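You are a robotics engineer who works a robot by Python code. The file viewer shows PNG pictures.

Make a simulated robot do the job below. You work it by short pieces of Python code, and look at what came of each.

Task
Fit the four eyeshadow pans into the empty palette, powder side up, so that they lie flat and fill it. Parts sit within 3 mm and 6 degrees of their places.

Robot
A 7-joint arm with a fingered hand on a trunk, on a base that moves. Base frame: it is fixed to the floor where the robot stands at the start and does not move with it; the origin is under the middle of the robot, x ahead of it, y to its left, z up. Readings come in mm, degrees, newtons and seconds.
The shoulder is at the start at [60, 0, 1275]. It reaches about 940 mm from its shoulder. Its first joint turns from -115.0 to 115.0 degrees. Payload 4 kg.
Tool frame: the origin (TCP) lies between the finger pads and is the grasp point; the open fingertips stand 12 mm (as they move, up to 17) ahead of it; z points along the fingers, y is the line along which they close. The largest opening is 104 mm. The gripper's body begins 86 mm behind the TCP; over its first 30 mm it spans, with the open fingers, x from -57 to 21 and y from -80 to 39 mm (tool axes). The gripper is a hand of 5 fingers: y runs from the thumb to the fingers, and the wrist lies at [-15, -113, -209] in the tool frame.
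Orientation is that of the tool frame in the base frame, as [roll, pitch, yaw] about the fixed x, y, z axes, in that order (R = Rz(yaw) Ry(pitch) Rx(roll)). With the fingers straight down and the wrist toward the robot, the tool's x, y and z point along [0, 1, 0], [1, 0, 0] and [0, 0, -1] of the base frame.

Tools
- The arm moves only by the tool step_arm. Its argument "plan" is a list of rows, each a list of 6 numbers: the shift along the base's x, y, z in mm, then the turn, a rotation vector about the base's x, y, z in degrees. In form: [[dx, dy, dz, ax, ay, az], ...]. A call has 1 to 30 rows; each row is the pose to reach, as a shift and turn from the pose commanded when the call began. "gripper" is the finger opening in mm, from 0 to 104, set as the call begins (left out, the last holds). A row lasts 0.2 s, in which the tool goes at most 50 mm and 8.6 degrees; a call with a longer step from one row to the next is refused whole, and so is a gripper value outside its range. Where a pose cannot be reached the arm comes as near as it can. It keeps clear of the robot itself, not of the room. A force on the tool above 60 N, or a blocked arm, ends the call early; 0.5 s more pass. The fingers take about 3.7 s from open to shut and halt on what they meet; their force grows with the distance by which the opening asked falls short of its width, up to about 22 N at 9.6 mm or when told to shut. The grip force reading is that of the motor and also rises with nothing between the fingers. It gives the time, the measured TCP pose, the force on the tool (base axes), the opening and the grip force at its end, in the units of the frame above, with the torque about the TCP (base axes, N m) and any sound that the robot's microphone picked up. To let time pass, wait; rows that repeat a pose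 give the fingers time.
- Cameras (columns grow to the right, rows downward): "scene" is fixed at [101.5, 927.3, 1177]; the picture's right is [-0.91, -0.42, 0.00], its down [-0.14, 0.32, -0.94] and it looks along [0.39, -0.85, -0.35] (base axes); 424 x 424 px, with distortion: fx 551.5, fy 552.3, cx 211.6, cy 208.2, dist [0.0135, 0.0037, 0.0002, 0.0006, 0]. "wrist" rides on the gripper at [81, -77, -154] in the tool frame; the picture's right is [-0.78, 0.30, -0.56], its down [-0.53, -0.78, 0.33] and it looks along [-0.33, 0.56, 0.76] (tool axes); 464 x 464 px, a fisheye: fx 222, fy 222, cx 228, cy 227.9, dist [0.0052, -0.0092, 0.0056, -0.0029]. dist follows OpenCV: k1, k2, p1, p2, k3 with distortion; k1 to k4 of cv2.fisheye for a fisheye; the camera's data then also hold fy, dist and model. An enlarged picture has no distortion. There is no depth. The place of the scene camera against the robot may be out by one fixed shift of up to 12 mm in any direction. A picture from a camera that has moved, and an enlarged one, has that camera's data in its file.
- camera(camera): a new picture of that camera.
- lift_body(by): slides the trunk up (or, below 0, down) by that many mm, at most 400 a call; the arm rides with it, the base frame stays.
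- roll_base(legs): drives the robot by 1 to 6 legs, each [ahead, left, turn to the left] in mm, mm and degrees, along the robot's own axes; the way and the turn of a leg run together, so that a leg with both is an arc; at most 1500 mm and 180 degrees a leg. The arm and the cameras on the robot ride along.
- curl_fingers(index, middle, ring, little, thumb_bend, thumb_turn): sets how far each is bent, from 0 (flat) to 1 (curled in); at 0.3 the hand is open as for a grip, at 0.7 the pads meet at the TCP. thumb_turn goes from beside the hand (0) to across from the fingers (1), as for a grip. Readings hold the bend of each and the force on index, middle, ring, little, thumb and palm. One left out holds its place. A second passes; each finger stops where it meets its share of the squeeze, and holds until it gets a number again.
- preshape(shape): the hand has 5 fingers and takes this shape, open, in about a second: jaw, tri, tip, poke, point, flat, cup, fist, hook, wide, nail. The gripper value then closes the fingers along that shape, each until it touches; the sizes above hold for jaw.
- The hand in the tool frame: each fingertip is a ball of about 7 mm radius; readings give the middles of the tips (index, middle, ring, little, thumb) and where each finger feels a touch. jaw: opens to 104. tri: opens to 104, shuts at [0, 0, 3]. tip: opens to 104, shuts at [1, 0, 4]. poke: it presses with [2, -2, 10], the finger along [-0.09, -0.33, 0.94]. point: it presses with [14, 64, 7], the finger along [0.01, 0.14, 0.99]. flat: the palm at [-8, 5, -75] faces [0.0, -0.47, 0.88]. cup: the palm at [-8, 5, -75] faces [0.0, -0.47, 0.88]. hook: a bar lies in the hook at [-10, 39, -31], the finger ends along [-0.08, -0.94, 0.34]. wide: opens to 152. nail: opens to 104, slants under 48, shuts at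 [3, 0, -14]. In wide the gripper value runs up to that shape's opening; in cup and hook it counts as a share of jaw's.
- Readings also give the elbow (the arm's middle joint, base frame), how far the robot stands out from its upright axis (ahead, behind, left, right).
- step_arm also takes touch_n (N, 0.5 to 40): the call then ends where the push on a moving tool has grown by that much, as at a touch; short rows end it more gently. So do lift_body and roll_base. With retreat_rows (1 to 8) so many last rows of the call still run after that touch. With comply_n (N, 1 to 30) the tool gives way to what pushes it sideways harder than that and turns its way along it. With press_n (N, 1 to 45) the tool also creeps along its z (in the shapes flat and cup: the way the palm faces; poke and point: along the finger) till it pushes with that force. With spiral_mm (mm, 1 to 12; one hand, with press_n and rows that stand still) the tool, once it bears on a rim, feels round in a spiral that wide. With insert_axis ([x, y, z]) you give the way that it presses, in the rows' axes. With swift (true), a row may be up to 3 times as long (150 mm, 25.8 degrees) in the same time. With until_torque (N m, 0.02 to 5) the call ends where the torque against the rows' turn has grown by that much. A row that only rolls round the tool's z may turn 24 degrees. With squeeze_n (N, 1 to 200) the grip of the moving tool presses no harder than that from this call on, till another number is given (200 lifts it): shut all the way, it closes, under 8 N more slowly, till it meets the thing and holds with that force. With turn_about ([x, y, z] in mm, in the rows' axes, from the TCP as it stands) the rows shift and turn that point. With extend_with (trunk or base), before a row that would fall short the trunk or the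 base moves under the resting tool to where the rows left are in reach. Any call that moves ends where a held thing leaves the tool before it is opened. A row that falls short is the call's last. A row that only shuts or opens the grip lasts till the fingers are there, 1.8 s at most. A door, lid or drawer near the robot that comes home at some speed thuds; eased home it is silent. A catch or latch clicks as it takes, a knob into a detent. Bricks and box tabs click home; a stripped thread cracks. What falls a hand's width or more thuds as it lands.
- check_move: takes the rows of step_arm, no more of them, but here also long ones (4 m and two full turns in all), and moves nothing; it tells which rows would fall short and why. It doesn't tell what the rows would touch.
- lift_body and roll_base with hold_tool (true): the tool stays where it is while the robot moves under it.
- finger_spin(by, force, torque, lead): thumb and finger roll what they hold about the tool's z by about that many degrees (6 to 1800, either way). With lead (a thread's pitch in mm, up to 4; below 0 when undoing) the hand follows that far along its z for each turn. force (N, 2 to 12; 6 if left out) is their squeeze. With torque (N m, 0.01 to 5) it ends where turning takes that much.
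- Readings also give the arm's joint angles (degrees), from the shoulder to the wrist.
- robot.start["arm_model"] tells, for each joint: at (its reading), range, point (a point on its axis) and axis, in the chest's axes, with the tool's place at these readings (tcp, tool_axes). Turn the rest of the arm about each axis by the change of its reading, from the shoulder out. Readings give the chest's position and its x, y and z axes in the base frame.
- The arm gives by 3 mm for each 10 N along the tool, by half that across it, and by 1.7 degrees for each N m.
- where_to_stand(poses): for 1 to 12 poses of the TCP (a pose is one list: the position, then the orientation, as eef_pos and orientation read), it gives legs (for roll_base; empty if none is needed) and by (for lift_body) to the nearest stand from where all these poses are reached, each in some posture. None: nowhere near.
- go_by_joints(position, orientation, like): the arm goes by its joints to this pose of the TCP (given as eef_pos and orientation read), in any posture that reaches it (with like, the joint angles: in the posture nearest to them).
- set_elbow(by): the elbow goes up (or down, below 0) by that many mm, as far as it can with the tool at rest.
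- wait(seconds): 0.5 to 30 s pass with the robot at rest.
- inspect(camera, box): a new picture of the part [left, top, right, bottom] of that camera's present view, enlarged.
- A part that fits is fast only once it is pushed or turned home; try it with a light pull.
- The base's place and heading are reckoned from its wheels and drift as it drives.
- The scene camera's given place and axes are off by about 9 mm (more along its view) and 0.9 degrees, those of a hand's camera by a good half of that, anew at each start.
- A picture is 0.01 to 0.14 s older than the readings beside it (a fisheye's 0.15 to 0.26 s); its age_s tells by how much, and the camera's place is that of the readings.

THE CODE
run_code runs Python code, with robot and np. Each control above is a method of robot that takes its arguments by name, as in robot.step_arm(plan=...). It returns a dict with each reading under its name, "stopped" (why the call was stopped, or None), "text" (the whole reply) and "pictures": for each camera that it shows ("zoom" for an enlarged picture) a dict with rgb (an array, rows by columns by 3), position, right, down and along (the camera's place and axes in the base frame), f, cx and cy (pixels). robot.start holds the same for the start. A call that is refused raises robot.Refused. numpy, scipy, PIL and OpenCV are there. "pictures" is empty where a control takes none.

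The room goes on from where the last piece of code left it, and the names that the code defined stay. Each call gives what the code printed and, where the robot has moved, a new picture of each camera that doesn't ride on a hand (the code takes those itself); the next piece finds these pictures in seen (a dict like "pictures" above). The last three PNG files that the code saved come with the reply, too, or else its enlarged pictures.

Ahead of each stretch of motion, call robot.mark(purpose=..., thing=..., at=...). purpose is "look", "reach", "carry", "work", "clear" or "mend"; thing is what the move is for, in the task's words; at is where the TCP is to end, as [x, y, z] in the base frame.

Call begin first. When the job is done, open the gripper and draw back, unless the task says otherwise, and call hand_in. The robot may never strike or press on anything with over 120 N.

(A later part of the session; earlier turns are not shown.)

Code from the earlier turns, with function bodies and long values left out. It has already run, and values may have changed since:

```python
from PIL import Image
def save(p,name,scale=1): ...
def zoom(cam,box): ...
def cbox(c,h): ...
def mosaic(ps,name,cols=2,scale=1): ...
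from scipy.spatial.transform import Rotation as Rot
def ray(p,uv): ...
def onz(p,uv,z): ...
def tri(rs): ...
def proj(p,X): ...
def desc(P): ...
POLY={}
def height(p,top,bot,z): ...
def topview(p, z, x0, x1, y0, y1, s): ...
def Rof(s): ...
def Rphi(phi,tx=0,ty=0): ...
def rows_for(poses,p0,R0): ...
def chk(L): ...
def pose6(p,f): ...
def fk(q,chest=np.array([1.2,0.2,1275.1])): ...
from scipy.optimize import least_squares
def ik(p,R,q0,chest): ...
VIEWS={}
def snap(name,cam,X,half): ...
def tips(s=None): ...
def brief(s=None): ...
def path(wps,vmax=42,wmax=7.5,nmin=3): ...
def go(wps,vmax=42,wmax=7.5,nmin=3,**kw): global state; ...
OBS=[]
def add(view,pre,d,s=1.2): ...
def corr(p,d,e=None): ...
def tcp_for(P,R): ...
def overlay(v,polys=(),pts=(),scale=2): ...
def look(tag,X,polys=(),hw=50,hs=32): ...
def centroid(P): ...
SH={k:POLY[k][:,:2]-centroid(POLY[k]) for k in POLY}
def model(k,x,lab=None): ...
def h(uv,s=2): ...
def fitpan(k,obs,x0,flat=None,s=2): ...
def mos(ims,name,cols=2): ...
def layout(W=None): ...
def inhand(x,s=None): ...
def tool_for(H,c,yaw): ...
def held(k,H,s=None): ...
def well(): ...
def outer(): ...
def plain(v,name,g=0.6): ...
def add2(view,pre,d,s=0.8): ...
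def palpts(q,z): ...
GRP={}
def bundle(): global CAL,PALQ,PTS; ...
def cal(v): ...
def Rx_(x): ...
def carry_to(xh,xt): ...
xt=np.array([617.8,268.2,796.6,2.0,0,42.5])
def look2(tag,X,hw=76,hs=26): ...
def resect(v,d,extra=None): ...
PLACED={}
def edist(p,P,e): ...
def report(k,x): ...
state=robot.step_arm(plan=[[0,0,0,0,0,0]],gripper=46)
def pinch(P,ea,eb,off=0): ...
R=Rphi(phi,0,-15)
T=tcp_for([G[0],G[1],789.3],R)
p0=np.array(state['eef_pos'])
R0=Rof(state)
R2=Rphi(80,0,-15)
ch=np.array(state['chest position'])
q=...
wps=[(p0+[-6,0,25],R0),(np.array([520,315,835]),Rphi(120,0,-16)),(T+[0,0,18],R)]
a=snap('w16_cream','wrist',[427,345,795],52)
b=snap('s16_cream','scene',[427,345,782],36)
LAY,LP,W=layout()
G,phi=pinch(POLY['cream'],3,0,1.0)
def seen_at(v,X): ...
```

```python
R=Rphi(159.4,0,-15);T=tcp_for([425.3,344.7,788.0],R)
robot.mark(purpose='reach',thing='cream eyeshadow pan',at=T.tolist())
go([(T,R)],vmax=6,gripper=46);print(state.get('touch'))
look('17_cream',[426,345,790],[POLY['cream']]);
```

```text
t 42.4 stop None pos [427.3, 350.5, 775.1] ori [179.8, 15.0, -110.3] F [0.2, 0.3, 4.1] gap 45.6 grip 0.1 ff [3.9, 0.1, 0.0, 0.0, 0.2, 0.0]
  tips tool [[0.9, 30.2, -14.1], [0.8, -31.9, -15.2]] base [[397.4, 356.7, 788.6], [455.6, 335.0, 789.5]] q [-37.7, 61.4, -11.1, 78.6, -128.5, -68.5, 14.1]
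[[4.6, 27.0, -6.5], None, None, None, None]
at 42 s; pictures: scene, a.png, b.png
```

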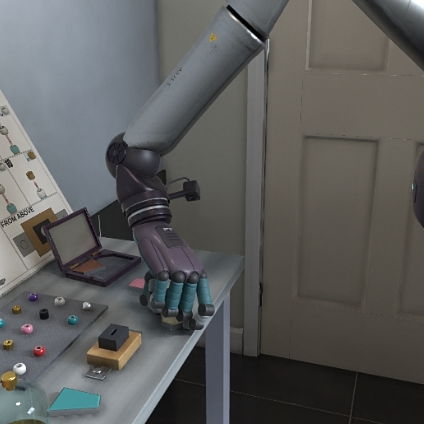

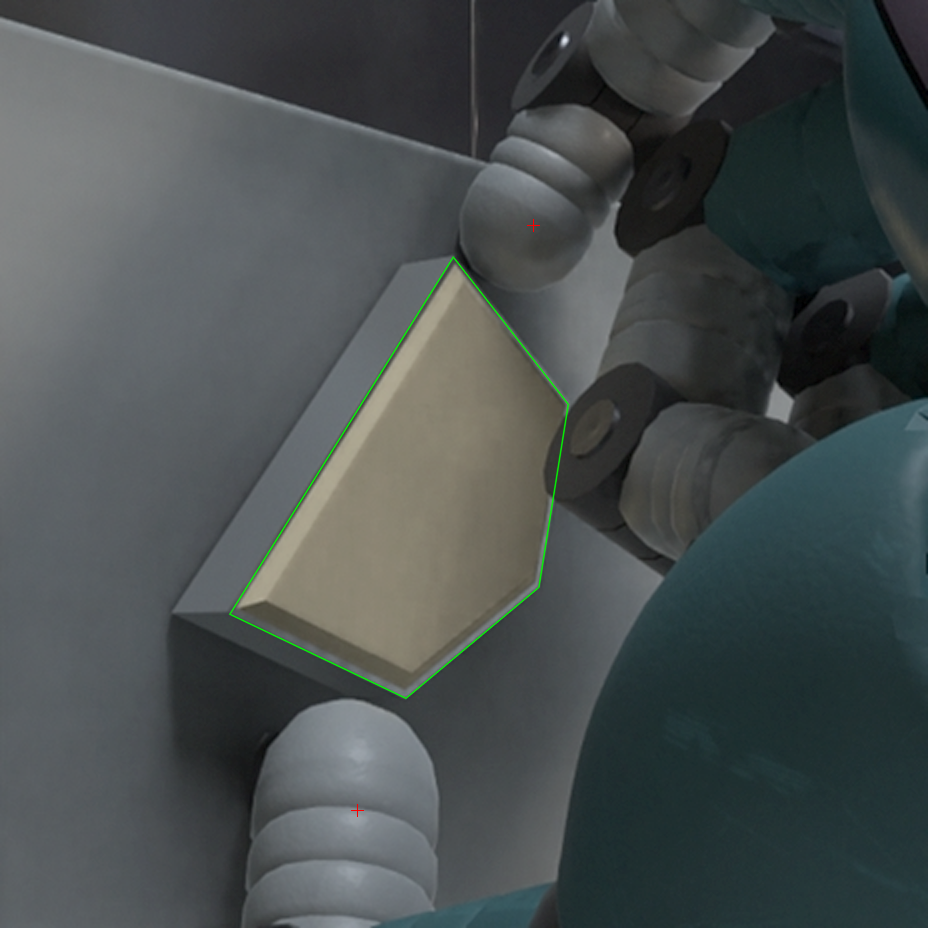

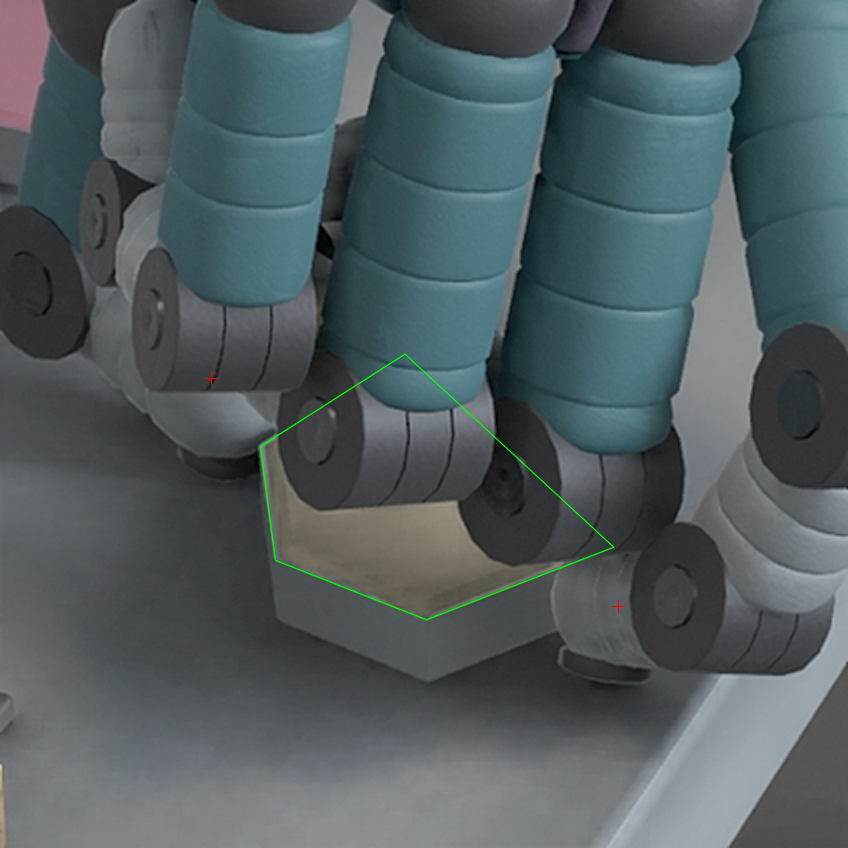

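```python
state=robot.step_arm(plan=[[-0.6,-0.7,-0.3,0,0,0]]*3,gripper=0,squeeze_n=9,press_n=4);brief();print(state.get('touch'),state.get('mean force'))
if 35<state['finger_gap']<42 and min(state['finger forces'][0],state['finger forces'][4])>3:
    robot.mark(purpose='carry',thing='cream eyeshadow pan',at=[615,228,787])
    state=robot.step_arm(plan=[[0,0,z,0,0,0] for z in (3,9,18,28)]);brief();print(state.get('touch'))
X=tips().mean(0)
a=snap('w18_cream','wrist',X,52);b=snap('s18_cream','scene',X-[0,0,16],32);plain(a,'a.png');plain(b,'b.png')
```

```text
t 44.3 stop None pos [426.5, 349.5, 774.7] ori [179.7, 15.0, -110.3] F [-0.7, 0.3, 5.1] gap 35.9 grip 8.8 ff [12.2, 0.1, 0.0, 0.0, 7.8, 0.0]
  tips tool [[2.0, 24.9, -15.2], [1.7, -26.2, -15.7]] base [[401.2, 352.6, 789.0], [449.2, 335.1, 789.3]] q [-37.7, 61.3, -11.1, 78.8, -128.4, -68.4, 14.0]
[[4.4, 20.1, -11.6], None, None, None, [4.6, -19.9, -13.7]] [-0.58, 0.46, 3.96]
t 45.7 stop None pos [427.0, 349.4, 799.9] ori [179.9, 15.0, -110.2] F [0.1, -1.4, 0.7] gap 35.1 grip 8.3 ff [7.4, 0.0, 0.1, 0.0, 7.5, 0.0]
  tips tool [[2.0, 25.2, -13.6], [1.7, -26.2, -15.7]] base [[401.5, 353.0, 812.6], [449.6, 335.0, 814.6]] q [-38.3, 58.0, -11.9, 80.2, -129.1, -69.9, 15.3]
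[[2.4, 19.9, -12.9], None, None, None, [4.3, -20.2, -13.3]]
at 46 s; pictures: scene, a.png, b.png
```

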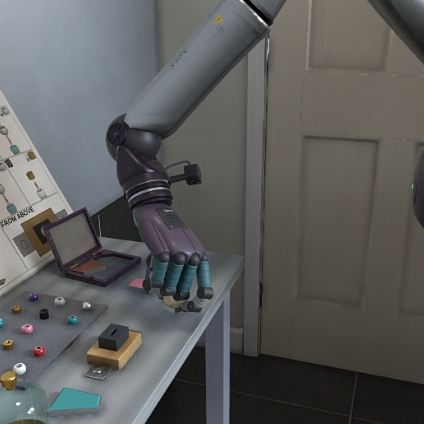

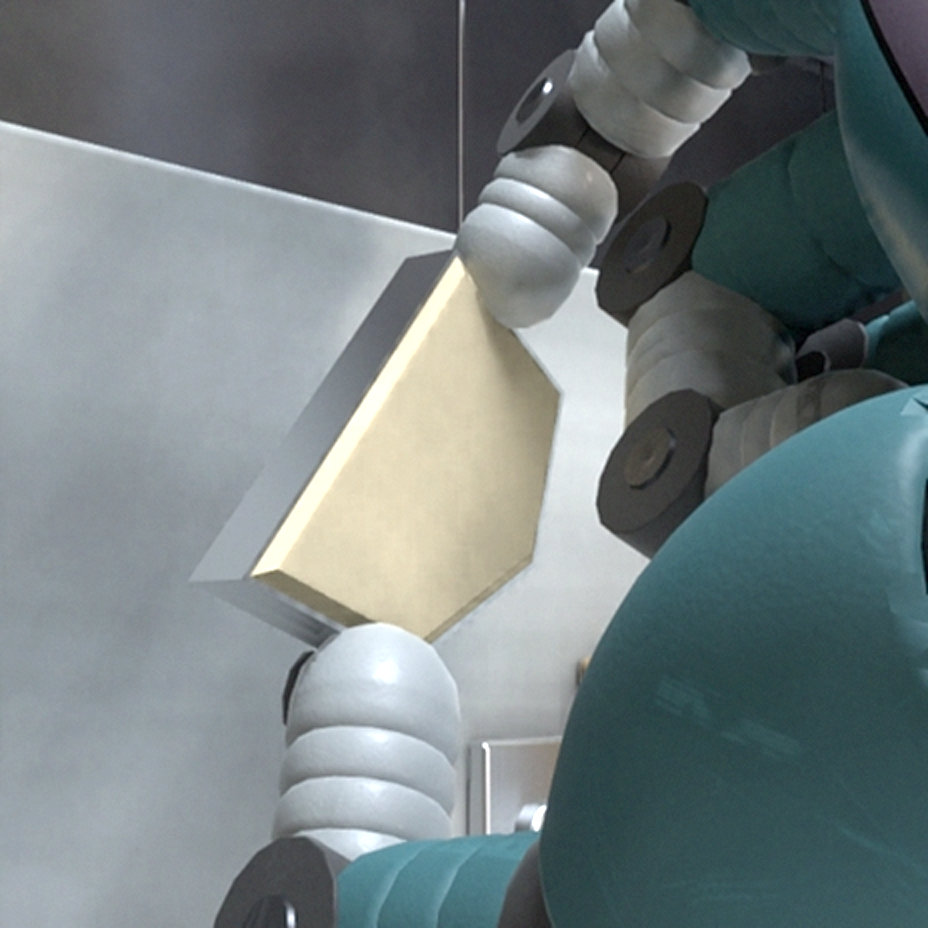

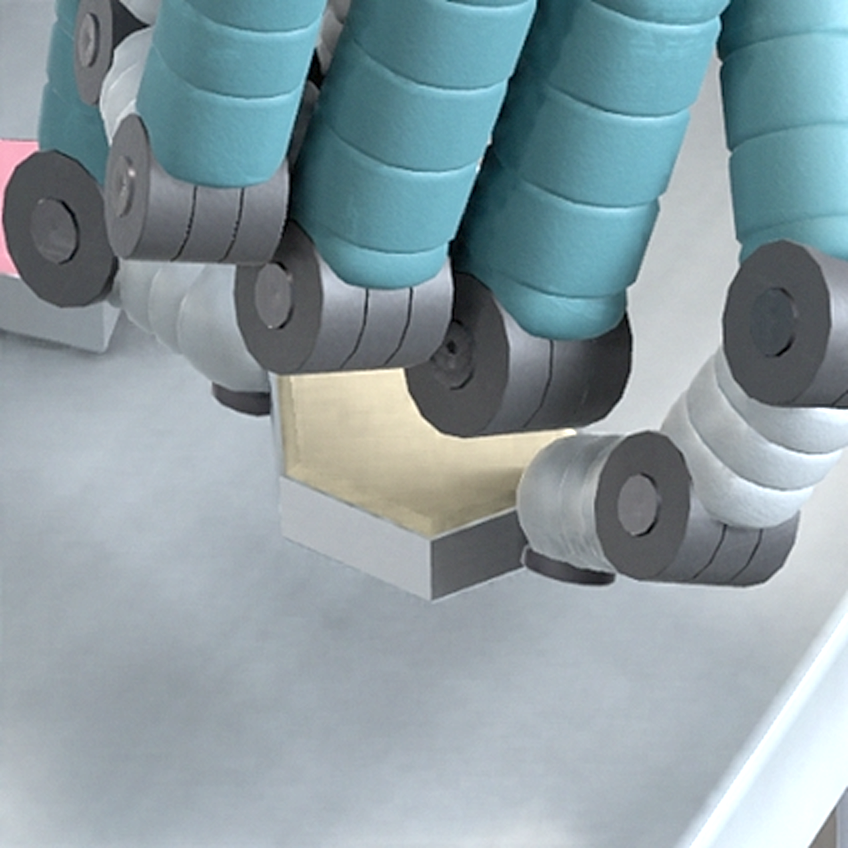

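```python
add2('s16_pal','pal',{'C':(726,376),'D':(498,318),'E':(348,338),'oC':(798,360),'oB':(411,626),'oD':(406,277),'B':(400,597),'A':(58,514)})
bundle();LAY,LP,W=layout();print(LAY)
PLACED['brown']=fitpan('brown',{'s15_b':{1:(272,581),2:(625,461),'2b':(630,525),3:(407,354)},'s16_pal':{0:(72,501),1:(186,529),2:(415,448),3:(274,378)},'w15_pal':{0:(622,254),1:(549,202),2:(447,388),'2b':(413,389)}},xt);report('brown',PLACED['brown'])
xh=fitpan('cream',{'w18_cream':{0:(244,579),'0b':(188,582),2:(536,563),3:(563,393),4:(455,250),'4b':(407,257)},'s18_cream':{2:(281,475),'2b':(281,535),3:(431,542),'3b':(432,601)}},[426,344,813,0,0,0])
H=inhand(xh);print(H[0]);T,R=tool_for(H,[LAY['cream'][0],LAY['cream'][1],809],LAY['cream'][2]);print(T,R.as_euler('xyz',degrees=True))
```

```text
{'scene': array([-5.67, -3.8 , 11.36,  0.55,  0.5 ,  0.42]), 'wrist': array([ 1.09, -5.9 , -5.54, -0.24, -0.4 , -0.14]), 'zt': np.float64(780.5957871146812), 'hp': np.float64(6.99678597369586), 'hpal': np.float64(9.564543449226646)} 
pal [600.31 250.25  -2.33  62.19  86.54  16.93   6.8 ] 
sd [2.24 1.21 1.83 0.07 0.14 0.07 0.58 0.62 0.52 0.15 0.12 0.11 0.41 0.08 0.19 0.59 0.56 0.14 0.24 0.25 0.16 0.07] rms 0.7791902099694801
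{'w0': array([ 0.4 ,  0.17, -0.1 ,  0.04,  0.01, -0.02]), 'w1': array([-0.1 , -0.28, -0.28,  0.07, -0.07,  0.05]), 'w13': array([-0.84, -0.36, -0.1 ,  0.01, -0.25, -0.08]), 'w2': array([ 0.04,  0.32,  0.39, -0.01,  0.08,  0.04]), 'w14': array([ 0.7 , -1.09, -0.67, -0.19,  0.01, -0.43]), 'w15': array([ 0.15, -0.67,  0.26, -0.04,  0.04, -0.03]), 'w16': array([-0.56,  0.44, -0.37, -0.06, -0.03,  0.02])}
('s_cream', 'cream1', (102, 165), 1.2) [-3.45  1.21]
('w0_pink', 'pink2', (307, 295), 1.2) [-2.   -1.12]
('w2_cream', 'cream0b', (412, 436), 1.2) [-2.22 -0.44]
('w2_pal', 'palA', (265, 125), 1.5) [ 3.11 -0.35]
('w13_pal', 'paloC', (np.float64(55.75), np.float64(396.75)), 0.8) [1.23 0.35]
('w15_pal', 'palD', (np.float64(226.25), np.float64(393.25)), 0.8) [1.43 0.1 ]
('s16_pal', 'palC', (np.float64(362.75), np.float64(187.75)), 0.8) [ 5.07 -3.05]
('s_tips2', 0, (79, 226), 2) [-0.83 -3.37]
brown
 pts [[470.9, 191.7], [455.5, 206.9], [420.1, 190.5], [437.6, 158.1]]
 len [21.66 39.09 36.86 47.31]  dir [ 135.27 -155.2   -61.59   45.2 ]  ang [ 89.93 110.46  86.39  73.21]  area 1232
pink
 pts [[530.3, 292.2], [491.5, 292.8], [503.8, 257.8], [531.8, 267.6]]
 len [38.81 37.1  29.65 24.62]  dir [179.08 -70.71  19.33  93.33]  ang [ 94.24  69.79  89.97 106.  ]  area 1026
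cream
 pts [[441.0, 319.7], [445.8, 342.4], [433.7, 361.3], [414.6, 365.1], [403.6, 345.5]]
 len [23.26 22.46 19.46 22.47 45.44]  dir [  78.01  122.76  168.83 -119.26  -34.61]  ang [ 67.38 135.25 133.93 108.1   95.35]  area 1076
teal
 pts [[465.8, 524.4], [458.6, 561.8], [411.8, 536.1], [420.7, 519.2]]
 len [38.11 53.35 19.06 45.41]  dir [ 100.88 -151.19  -62.42    6.55]  ang [ 85.67  72.07  91.24 111.03]  area 1371
(array([1.37, 1.42, 1.12, 1.17, 1.24, 1.07, 1.19, 1.07, 1.16, 1.52, 1.49, 1.21, 1.24, 1.37, 1.09, 1.12, 1.24, 1.63]), array([1.06, 1.16, 0.92, 1.49, 1.15, 1.47, 1.22, 1.13, 1.52, 1.34]))
{'brown': array([616.92, 268.55,  42.54]), 'pink': array([ 587.47,  277.4 , -111.89]), 'cream': array([611.73, 226.99, -80.  ]), 'teal': array([583.9 , 235.59,  59.23])}
brown pose [616.52 268.48 792.27   0.01   0.49  41.66] res [ 0.   0.9 -0.8 -0.4 -0.6 -0.2 -0.2 -0.   0.1 -0.8  0.7 -0.8  0.4 -0.1  0.5  0.4 -0.4  0.3 -0.  -0.3 -0.2 -0.2 -0.5  0. ]
bottom z [785.15 785.33 785.46 785.16]  off place [-0.4  -0.07 -0.88]
  wall left [np.float64(1.68), np.float64(1.4)]
  wall far [np.float64(1.95), np.float64(1.28)]
cream pose [425.1  342.8  812.96  -1.33  -1.09  -0.84] res [ 0.2 -0.   0.6 -0.4 -0.6 -0.3 -0.5 -2.1 -0.3 -2.5 -1.9 -1.2 -2.2  0.6 -1.2  1.  -1.6 -1.9 -1.4 -0.7]
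[  3.23  -0.47 -14.39]
[618.81 226.67 796.06] [178.36  15.86 170.22]
at 46 s; pictures: none, as the robot has not moved
```

```python
robot.mark(purpose='carry',thing='cream eyeshadow pan',at=[618.8,226.7,786])
def carry(T,R,zm):
    pm=np.array(state['eef_pos'])*0.35+T*0.65;pm[2]=zm
    Rm=Rot.from_rotvec((R*Rof(state).inv()).as_rotvec()*0.72)*Rof(state)
    go([(pm,Rm),(T,R)],vmax=28,wmax=7.5);print(state.get('touch'))
carry(T,R,812)
look2('19',[612,227,807])
```

```text
t 48.7 stop None pos [618.4, 227.8, 795.6] ori [178.6, 15.7, 170.1] F [0.3, -0.3, 0.1] gap 34.8 grip 9.1 ff [7.6, 0.0, 0.0, 0.1, 7.4, 0.1]
  tips tool [[2.1, 23.7, -14.1], [1.4, -25.6, -15.7]] base [[616.5, 251.8, 809.2], [608.6, 203.1, 809.7]] q [-24.8, 57.2, -17.1, 85.3, -92.3, -40.0, 40.4]
[[2.6, 20.6, -15.4], None, None, None, [3.0, -20.8, -12.7]]
at 49 s; pictures: scene, a.png, b.png
```

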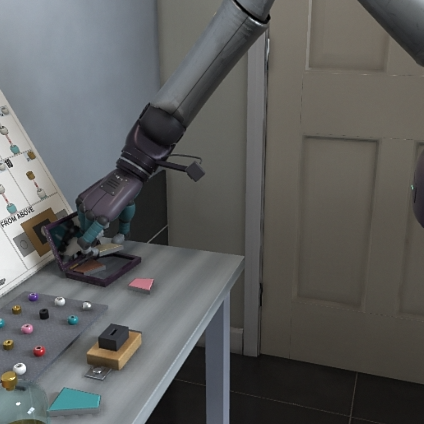

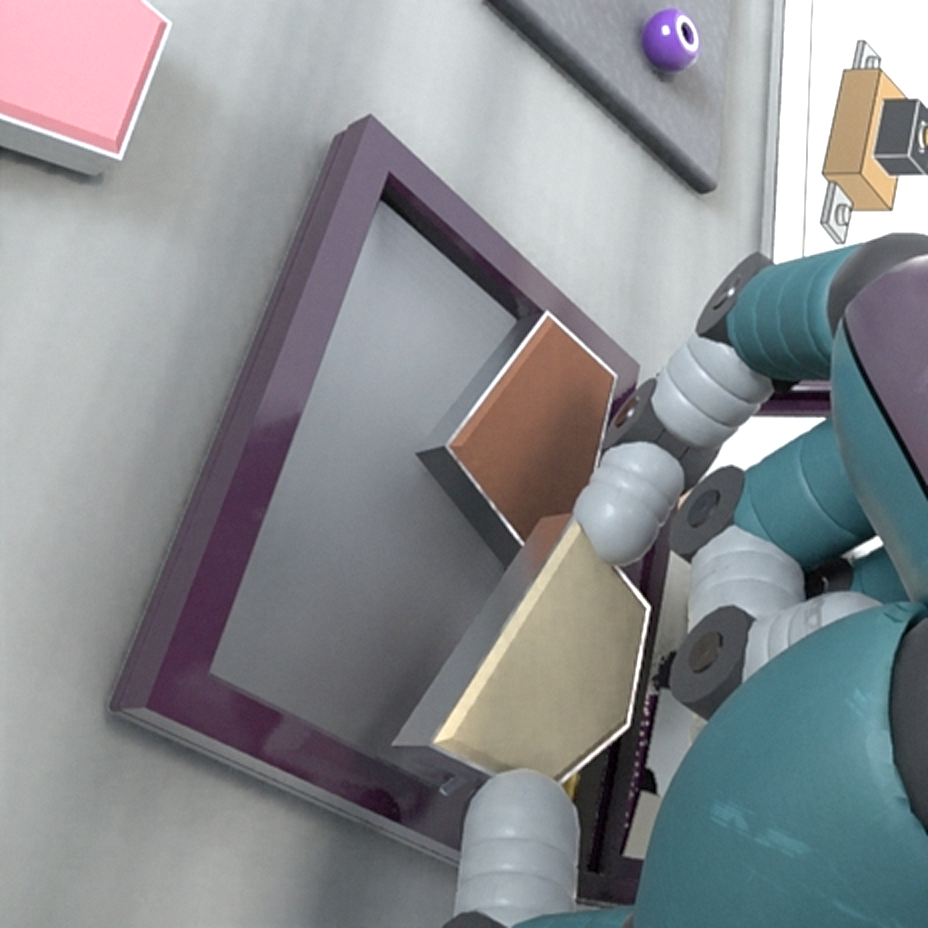

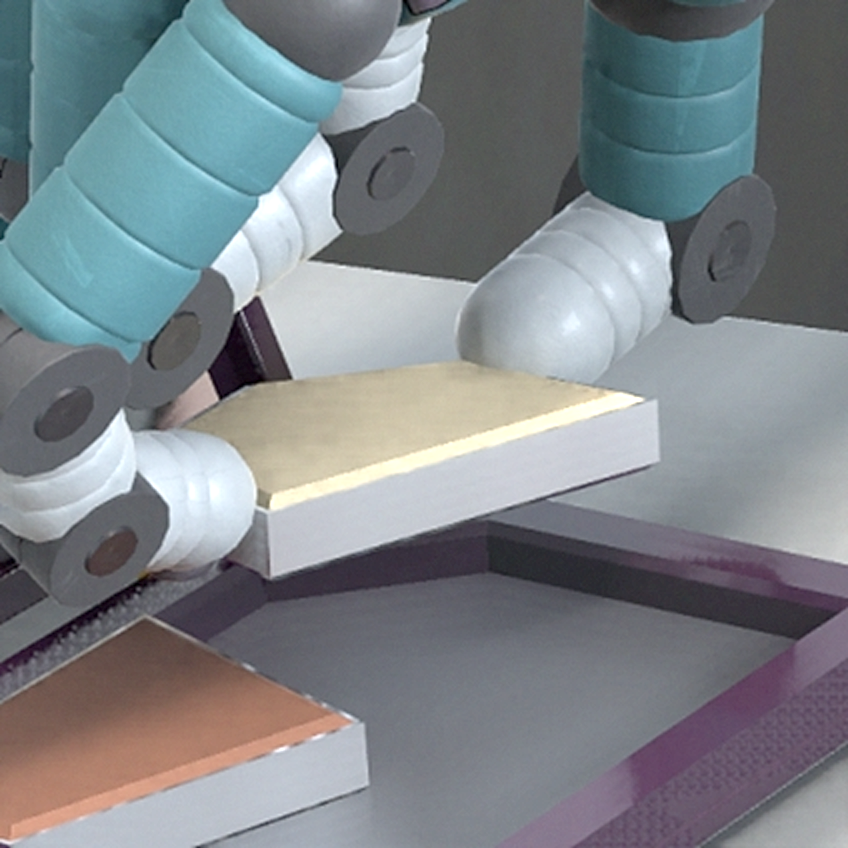

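```python
def placedpts():
    d={}
    for k,x in PLACED.items():
        for i in range(len(SH[k])): d[f'P{k}{i}']=model(k,x,i);d[f'P{k}{i}b']=model(k,x,f'{i}b')
    return d
resect('w19_pal',{'oB':(371,114),'oC':(146,708),'oA':(640,365),'B':(389,172),'C':(208,676),'pink3':(121,160),'pink0':(174,23),'Pbrown0':(618,376),'Pbrown1':(547,310),'Pbrown2':(445,446),'Pbrown2b':(415,454)},placedpts())
xh=fitpan('cream',{'w19_pal':{0:(428,745),'0b':(390,745),2:(632,725),3:(652,607),'4b':(541,517)},'s19_b':{0:(657,399),'0b':(660,461),4:(269,511),'4b':(272,579)}},[612,227,809,0,0,-80])
report('cream',xh)
print(tips())
```

```text
resect [ 0.42  0.49 -1.43  0.25 -0.08 -0.29] [ 0.3  0.3 -0.2  0.3 -0.  -0.5  0.2  0.1  0.1  0.5  0.5  0.  -0.8 -0.3 -0.6 -0.1  0.2  0.4  0.4 -0.3 -0.1 -0.7]
cream pose [613.   225.52 808.77   1.09  -1.59 -79.01] res [ 0.1 -0.8  1.4 -0.6 -0.2  0.5 -0.3  0.4  0.6  0.8 -0.2  0.2 -0.9  0.6  1.1  0.8  0.9 -0.9]
bottom z [800.81 801.44 802.19 802.56 802.1 ]  off place [ 1.27 -1.47  1.  ]
  wall right [np.float64(-0.41), np.float64(0.13)]
  wall cham [np.float64(-1.1), np.float64(-0.67)]
  wall far [np.float64(-0.33), np.float64(0.41)]
  to brown [np.float64(1.27), np.float64(1.92)]
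[[616.51 251.83 809.16]
 [608.59 203.14 809.73]]
at 49 s; pictures: none, as the robot has not moved
```

```python
xt=np.array([611.8,226.55,801.7,3.5,0,-80.2]);report('cream',xt)
T,R=carry_to(xh,xt);print(T)
robot.mark(purpose='carry',thing='cream eyeshadow pan',at=T.tolist())
go([(T,R)],vmax=3,nmin=5);print(state.get('touch'))
look2('20',[612,227,801])
```

```text
bottom z [793.6  793.55 794.47 795.66 796.12]  off place [ 0.07 -0.44 -0.2 ]
  wall right [np.float64(1.33), np.float64(1.39)]
  wall cham [np.float64(1.1), np.float64(1.03)]
  wall far [np.float64(1.18), np.float64(1.5)]
  to brown [np.float64(0.75), np.float64(0.95)]
[616.88 229.28 788.49]
t 50.1 stop None pos [616.3, 227.7, 789.5] ori [176.4, 13.8, 168.5] F [0.0, 0.8, -0.6] gap 34.8 grip 9.2 ff [7.6, 0.0, 0.0, 0.0, 7.4, 0.0]
  tips tool [[2.1, 23.7, -14.1], [1.4, -25.6, -15.7]] base [[615.2, 251.2, 804.1], [606.4, 202.6, 802.8]] q [-23.2, 58.3, -15.9, 85.0, -90.7, -41.5, 40.1]
[[2.9, 20.1, -13.7], None, None, None, [3.1, -21.1, -12.7]]
at 50 s; pictures: scene, a.png, b.png
```

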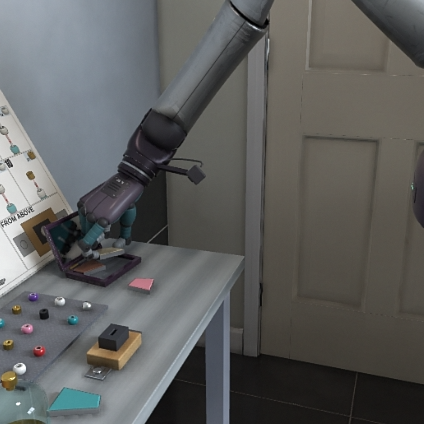

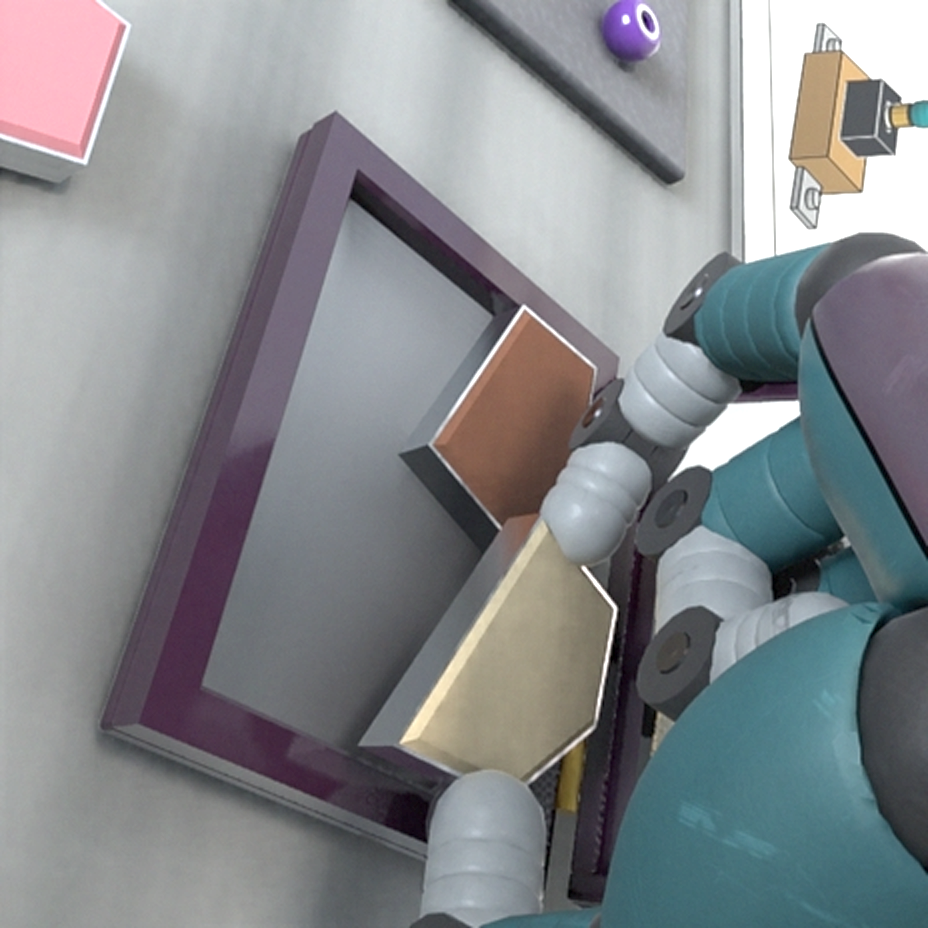

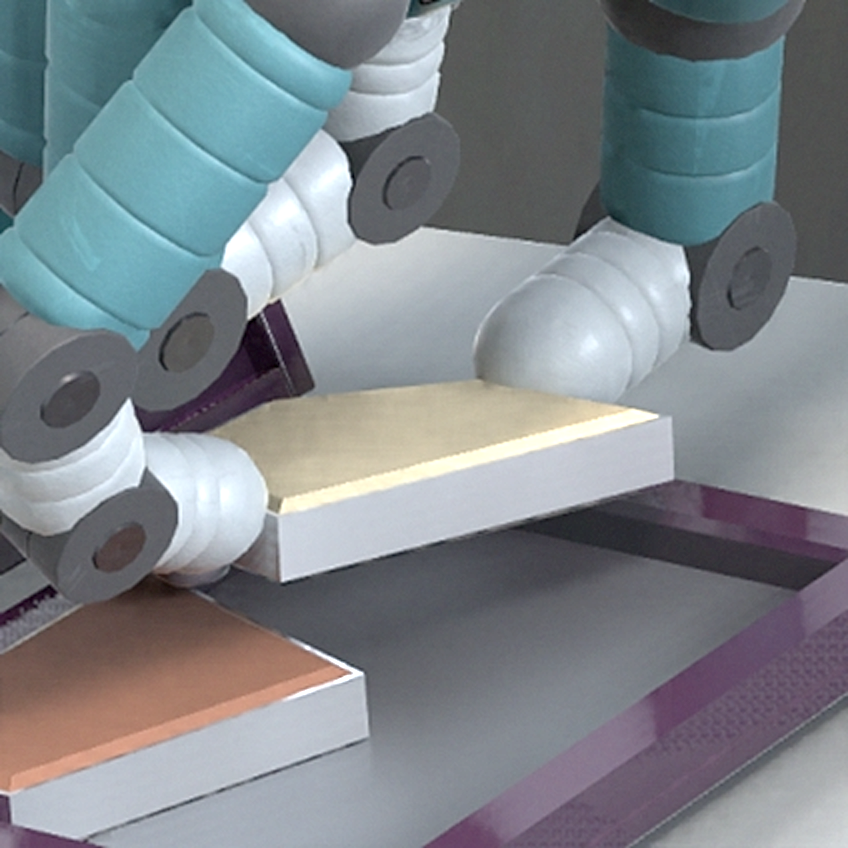

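```python
resect('w20_pal',{'oB':(336,110),'oC':(137,723),'oA':(619,358),'B':(356,169),'C':(200,688),'pink3':(86,163),'pink0':(131,25),'Pbrown0':(596,369),'Pbrown1':(523,304),'Pbrown2':(428,445),'Pbrown2b':(398,454)},placedpts())
xh=fitpan('cream',{'w20_pal':{0:(394,746),'0b':(356,746),2:(598,726),3:(618,608),'4b':(506,519)},'s20_b':{0:(672,415),'0b':(675,477),4:(276,517),'4b':(279,583)}},xt)
report('cream',xh)
```

```text
resect [ 1.41  0.5   0.91  0.1  -0.04 -0.25] [-0.   0.9  0.3  0.1 -0.4 -0.7  0.5  0.1  0.   0.3  0.1  0.3 -0.2 -0.7 -0.  -0.  -0.   0.5  0.3 -0.6 -0.5 -0.3]
cream pose [612.19 225.32 802.73   1.87  -2.06 -80.58] res [-3.1 -1.4 -1.5 -0.2  0.3  0.6 -0.9  0.1 -1.7  0.6 -1.6 -1.4 -2.8 -1.1  0.7 -0.3  0.  -1. ]
bottom z [794.34 795.14 796.23 796.89 796.38]  off place [ 0.46 -1.67 -0.58]
  wall right [np.float64(0.07), np.float64(-0.04)]
  wall cham [np.float64(-0.33), np.float64(-0.52)]
  wall far [np.float64(0.51), np.float64(0.72)]
  to brown [np.float64(1.95), np.float64(1.97)]
at 50 s; pictures: none, as the robot has not moved
```

```python
def joint(k,wv,stat,wobs,sv,sobs,x0):
    P=dict(PTS);P.update(placedpts());cs=cal(VIEWS[sv])
    def f(y):
        x=y[:6];e=y[6:];c=corr(VIEWS[wv],CAL['wrist'],e)
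        return np.r_[np.ravel([proj(c,model(k,x,l))[0]-h(uv) for l,uv in wobs.items()])/0.6,np.ravel([proj(cs,model(k,x,l))[0]-h(uv) for l,uv in sobs.items()])/0.9,
          np.ravel([proj(c,P[n if n in P else 'pal'+n])[0]-h(uv) for n,uv in stat.items()])/0.6,e/np.array([.8,.8,.8,.2,.2,.2])]
    s=least_squares(f,np.r_[x0,np.zeros(6)],loss='soft_l1',f_scale=2);GRP[wv.split('_')[0]]=s.x[6:]
    print(k,s.x[:6],'sd',np.sqrt(np.diag(np.linalg.inv(s.jac.T@s.jac)))[:6],'cam',s.x[6:],'\n res',s.fun[:-6].round(1));report(k,s.x[:6]);return s.x[:6]
x19=joint('cream','w19_pal',{'oB':(371,114),'oC':(146,708),'oA':(640,365),'B':(389,172),'C':(208,676),'pink3':(121,160),'pink0':(174,23),'Pbrown0':(618,376),'Pbrown1':(547,310),'Pbrown2':(445,446),'Pbrown2b':(415,454)},{0:(428,745),'0b':(390,745),2:(632,725),3:(652,607),'4b':(541,517)},'s19_b',{0:(657,399),'0b':(660,461),4:(269,511),'4b':(272,579),1:(463,362),2:(253,383)},xt)
xh=joint('cream','w20_pal',{'oB':(336,110),'oC':(137,723),'oA':(619,358),'B':(356,169),'C':(200,688),'pink3':(86,163),'pink0':(131,25),'Pbrown0':(596,369),'Pbrown1':(523,304),'Pbrown2':(428,445),'Pbrown2b':(398,454)},{0:(394,746),'0b':(356,746),2:(598,726),3:(618,608),'4b':(506,519)},'s20_b',{0:(672,415),'0b':(675,477),4:(276,517),'4b':(279,583),1:(479,380),2:(272,401)},xt)
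polys=[model('cream',xh),well(),outer(),model('brown',PLACED['brown'])]
Image.fromarray(overlay(VIEWS['w20_pal'],polys)).save('a.png');Image.fromarray(overlay(VIEWS['s20_b'],polys)).save('b.png')
```

```text
cream [613.01 225.55 808.62   1.55  -1.18 -78.73] sd [0.12 0.11 0.1  0.28 0.32 0.2 ] cam [ 0.49  0.52 -1.29  0.26 -0.11 -0.26] 
 res [-0.1 -0.4  1.9 -0.6 -1.1  0.4 -1.   0.1  0.9  0.6 -0.4  0.7 -1.1  1.3  1.6  0.7  1.5 -1.1  1.6 -1.7 -3.3 -0.1  0.3  0.5 -0.5  0.8  0.2 -1.   0.3
  0.1  0.1  1.1  0.5  0.1 -1.7 -0.7 -0.8 -0.2  0.4  0.6  0.7 -0.6 -0.1 -1.2]
bottom z [800.67 801.14 801.89 802.42 802.17]  off place [ 1.28 -1.44  1.27]
  wall right [np.float64(-0.42), np.float64(0.23)]
  wall cham [np.float64(-1.07), np.float64(-0.54)]
  wall far [np.float64(-0.3), np.float64(0.53)]
  to brown [np.float64(1.15), np.float64(1.9)]
cream [612.45 225.37 802.     3.54   0.46 -80.17] sd [0.12 0.11 0.12 0.3  0.42 0.19] cam [0.94 1.45 1.47 0.35 0.02 0.06] 
 res [-1.9 -0.6 -0.5 -0.1 -2.3  1.2 -2.9  0.1 -1.1 -0.7 -3.  -0.8 -3.5  0.3  0.3 -0.8  0.3 -0.9  0.6 -2.1 -6.2 -1.8 -0.3  1.4  2.6  1.   0.1 -1.2  0.8
  0.1  2.1  1.1  0.   0.3 -1.1 -1.4  1.  -0.2  0.7  0.6  1.9 -1.2  0.4 -0.4]
bottom z [794.06 793.83 794.63 795.83 796.46]  off place [ 0.72 -1.62 -0.16]
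  wall right [np.float64(0.16), np.float64(0.24)]
  wall cham [np.float64(-0.17), np.float64(-0.22)]
  wall far [np.float64(0.54), np.float64(0.87)]
  to brown [np.float64(1.65), np.float64(1.86)]
at 50 s; pictures: a.png, b.png
```

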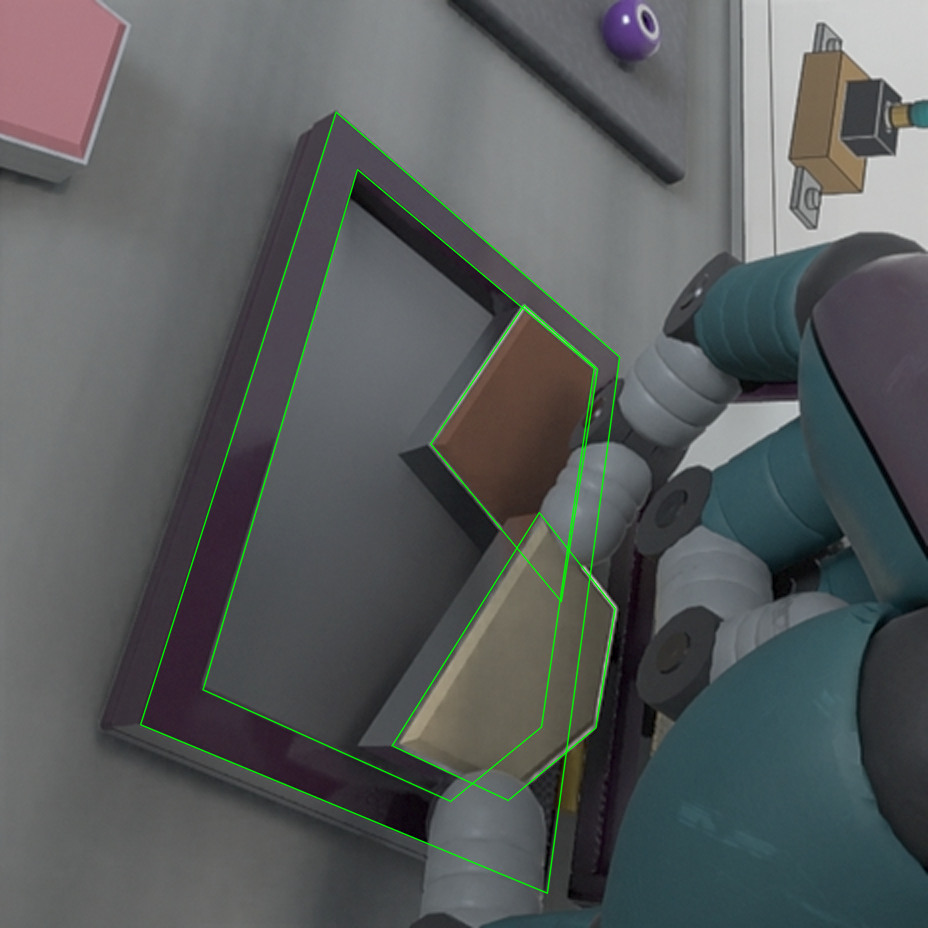

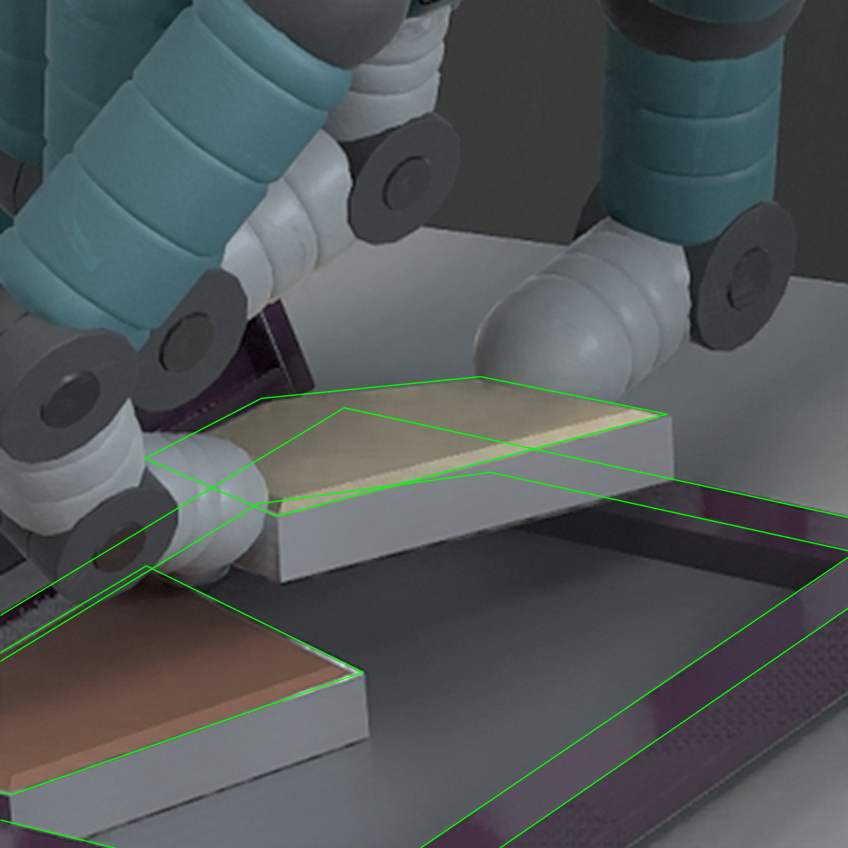

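```python
state=robot.step_arm(plan=[[-0.25,0.55,-0.5,0,0,0],[-0.5,1.1,-1.0,0,0,0],[-0.5,1.1,-1.1,0,0,0]]);brief();print(state.get('touch'))
look2('21',[612,227,801])
```

```text
t 50.8 stop None pos [617.0, 228.1, 788.0] ori [176.2, 13.8, 168.5] F [0.1, -0.2, -0.3] gap 34.8 grip 9.3 ff [7.6, 0.1, 0.1, 0.1, 7.4, 0.0]
  tips tool [[2.1, 23.7, -14.1], [1.4, -25.6, -15.7]] base [[615.9, 251.5, 802.7], [607.1, 203.0, 801.2]] q [-23.2, 58.5, -15.8, 84.9, -90.6, -41.5, 40.0]
[[2.6, 20.9, -13.6], None, None, None, [2.8, -21.5, -12.7]]
at 51 s; pictures: scene, a.png, b.png
```

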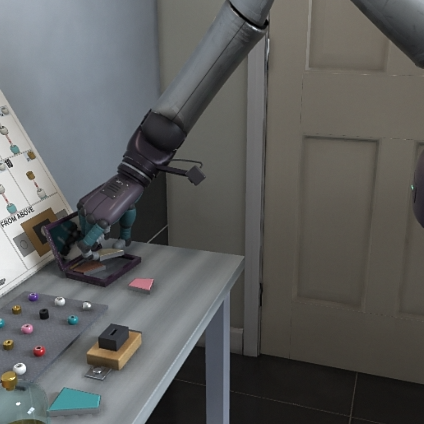

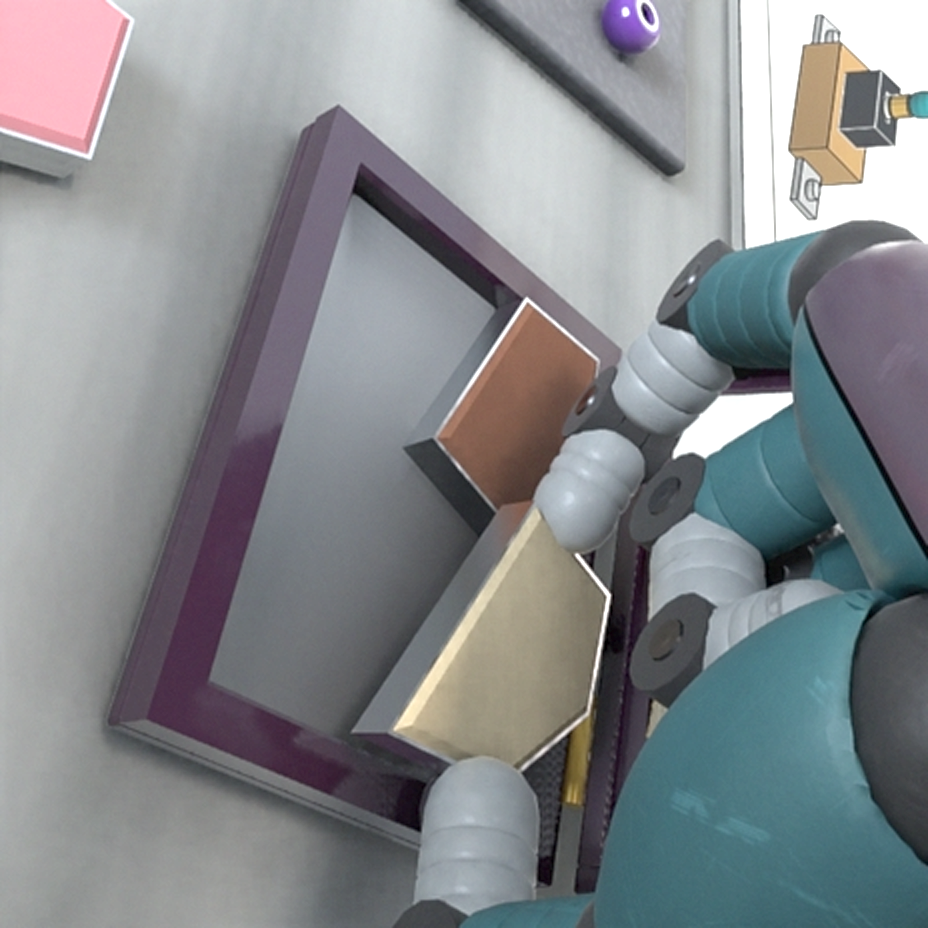

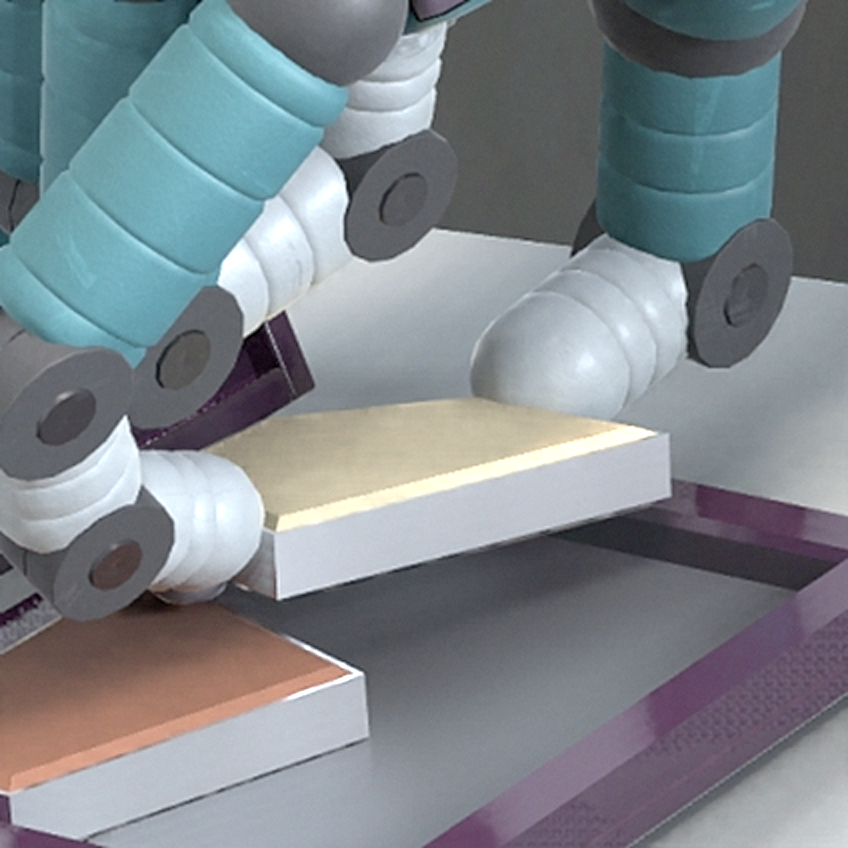

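```python
xh=joint('cream','w21_pal',{'oB':(338,104),'oC':(145,720),'B':(359,163),'C':(208,684),'pink3':(90,159),'pink0':(135,20),'Pbrown0':(600,361),'Pbrown1':(527,297),'Pbrown2':(433,438),'Pbrown2b':(402,448)},{0:(388,733),'0b':(350,733),2:(591,713),3:(612,595),'4b':(499,506)},'s21_b',{0:(669,433),'0b':(672,495),4:(273,535),'4b':(276,601),1:(475,398)},xt)
```

```text
cream [612.08 226.5  800.46   3.6    0.19 -80.02] sd [0.13 0.11 0.13 0.3  0.43 0.2 ] cam [ 0.46  0.93 -0.04  0.05 -0.15  0.09] 
 res [-0.8 -0.4  1.1 -0.1 -0.5  0.4 -2.  -0.1  0.8  0.  -2.5 -0.  -3.2  1.   1.  -0.1  0.8 -0.3  1.3 -1.9  0.7  1.1  0.6  0.5  1.  -0.3 -0.3  1.   0.5
  0.3 -1.1 -1.2 -0.3 -0.2 -0.4  0.2  0.5 -0.5 -0.2 -0.8]
bottom z [792.4  792.27 793.17 794.39 794.93]  off place [ 0.35 -0.49 -0.02]
  wall right [np.float64(1.24), np.float64(1.37)]
  wall cham [np.float64(0.86), np.float64(0.87)]
  wall far [np.float64(0.91), np.float64(1.3)]
  to brown [np.float64(0.66), np.float64(0.93)]
at 51 s; pictures: none, as the robot has not moved
```

```python
robot.mark(purpose='clear',thing='cream eyeshadow pan',at=list(state['eef_pos']))
state=robot.step_arm(plan=[[0,0,0,0,0,0]],gripper=45);brief();print(state.get('touch'))
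look2('22',[612,227,797])
```

```text
t 52.3 stop None pos [617.0, 228.1, 788.0] ori [176.2, 13.8, 168.5] F [0.3, -0.1, 0.4] gap 44.1 grip 0.1 ff [0.0, 0.0, 0.1, 0.0, 0.0, 0.0]
  tips tool [[0.6, 29.1, -14.0], [0.7, -30.3, -14.5]] base [[618.3, 256.5, 803.3], [607.2, 198.3, 799.9]] q [-23.2, 58.5, -15.8, 84.9, -90.6, -41.5, 40.0]
None
at 52 s; pictures: scene, a.png, b.png
```

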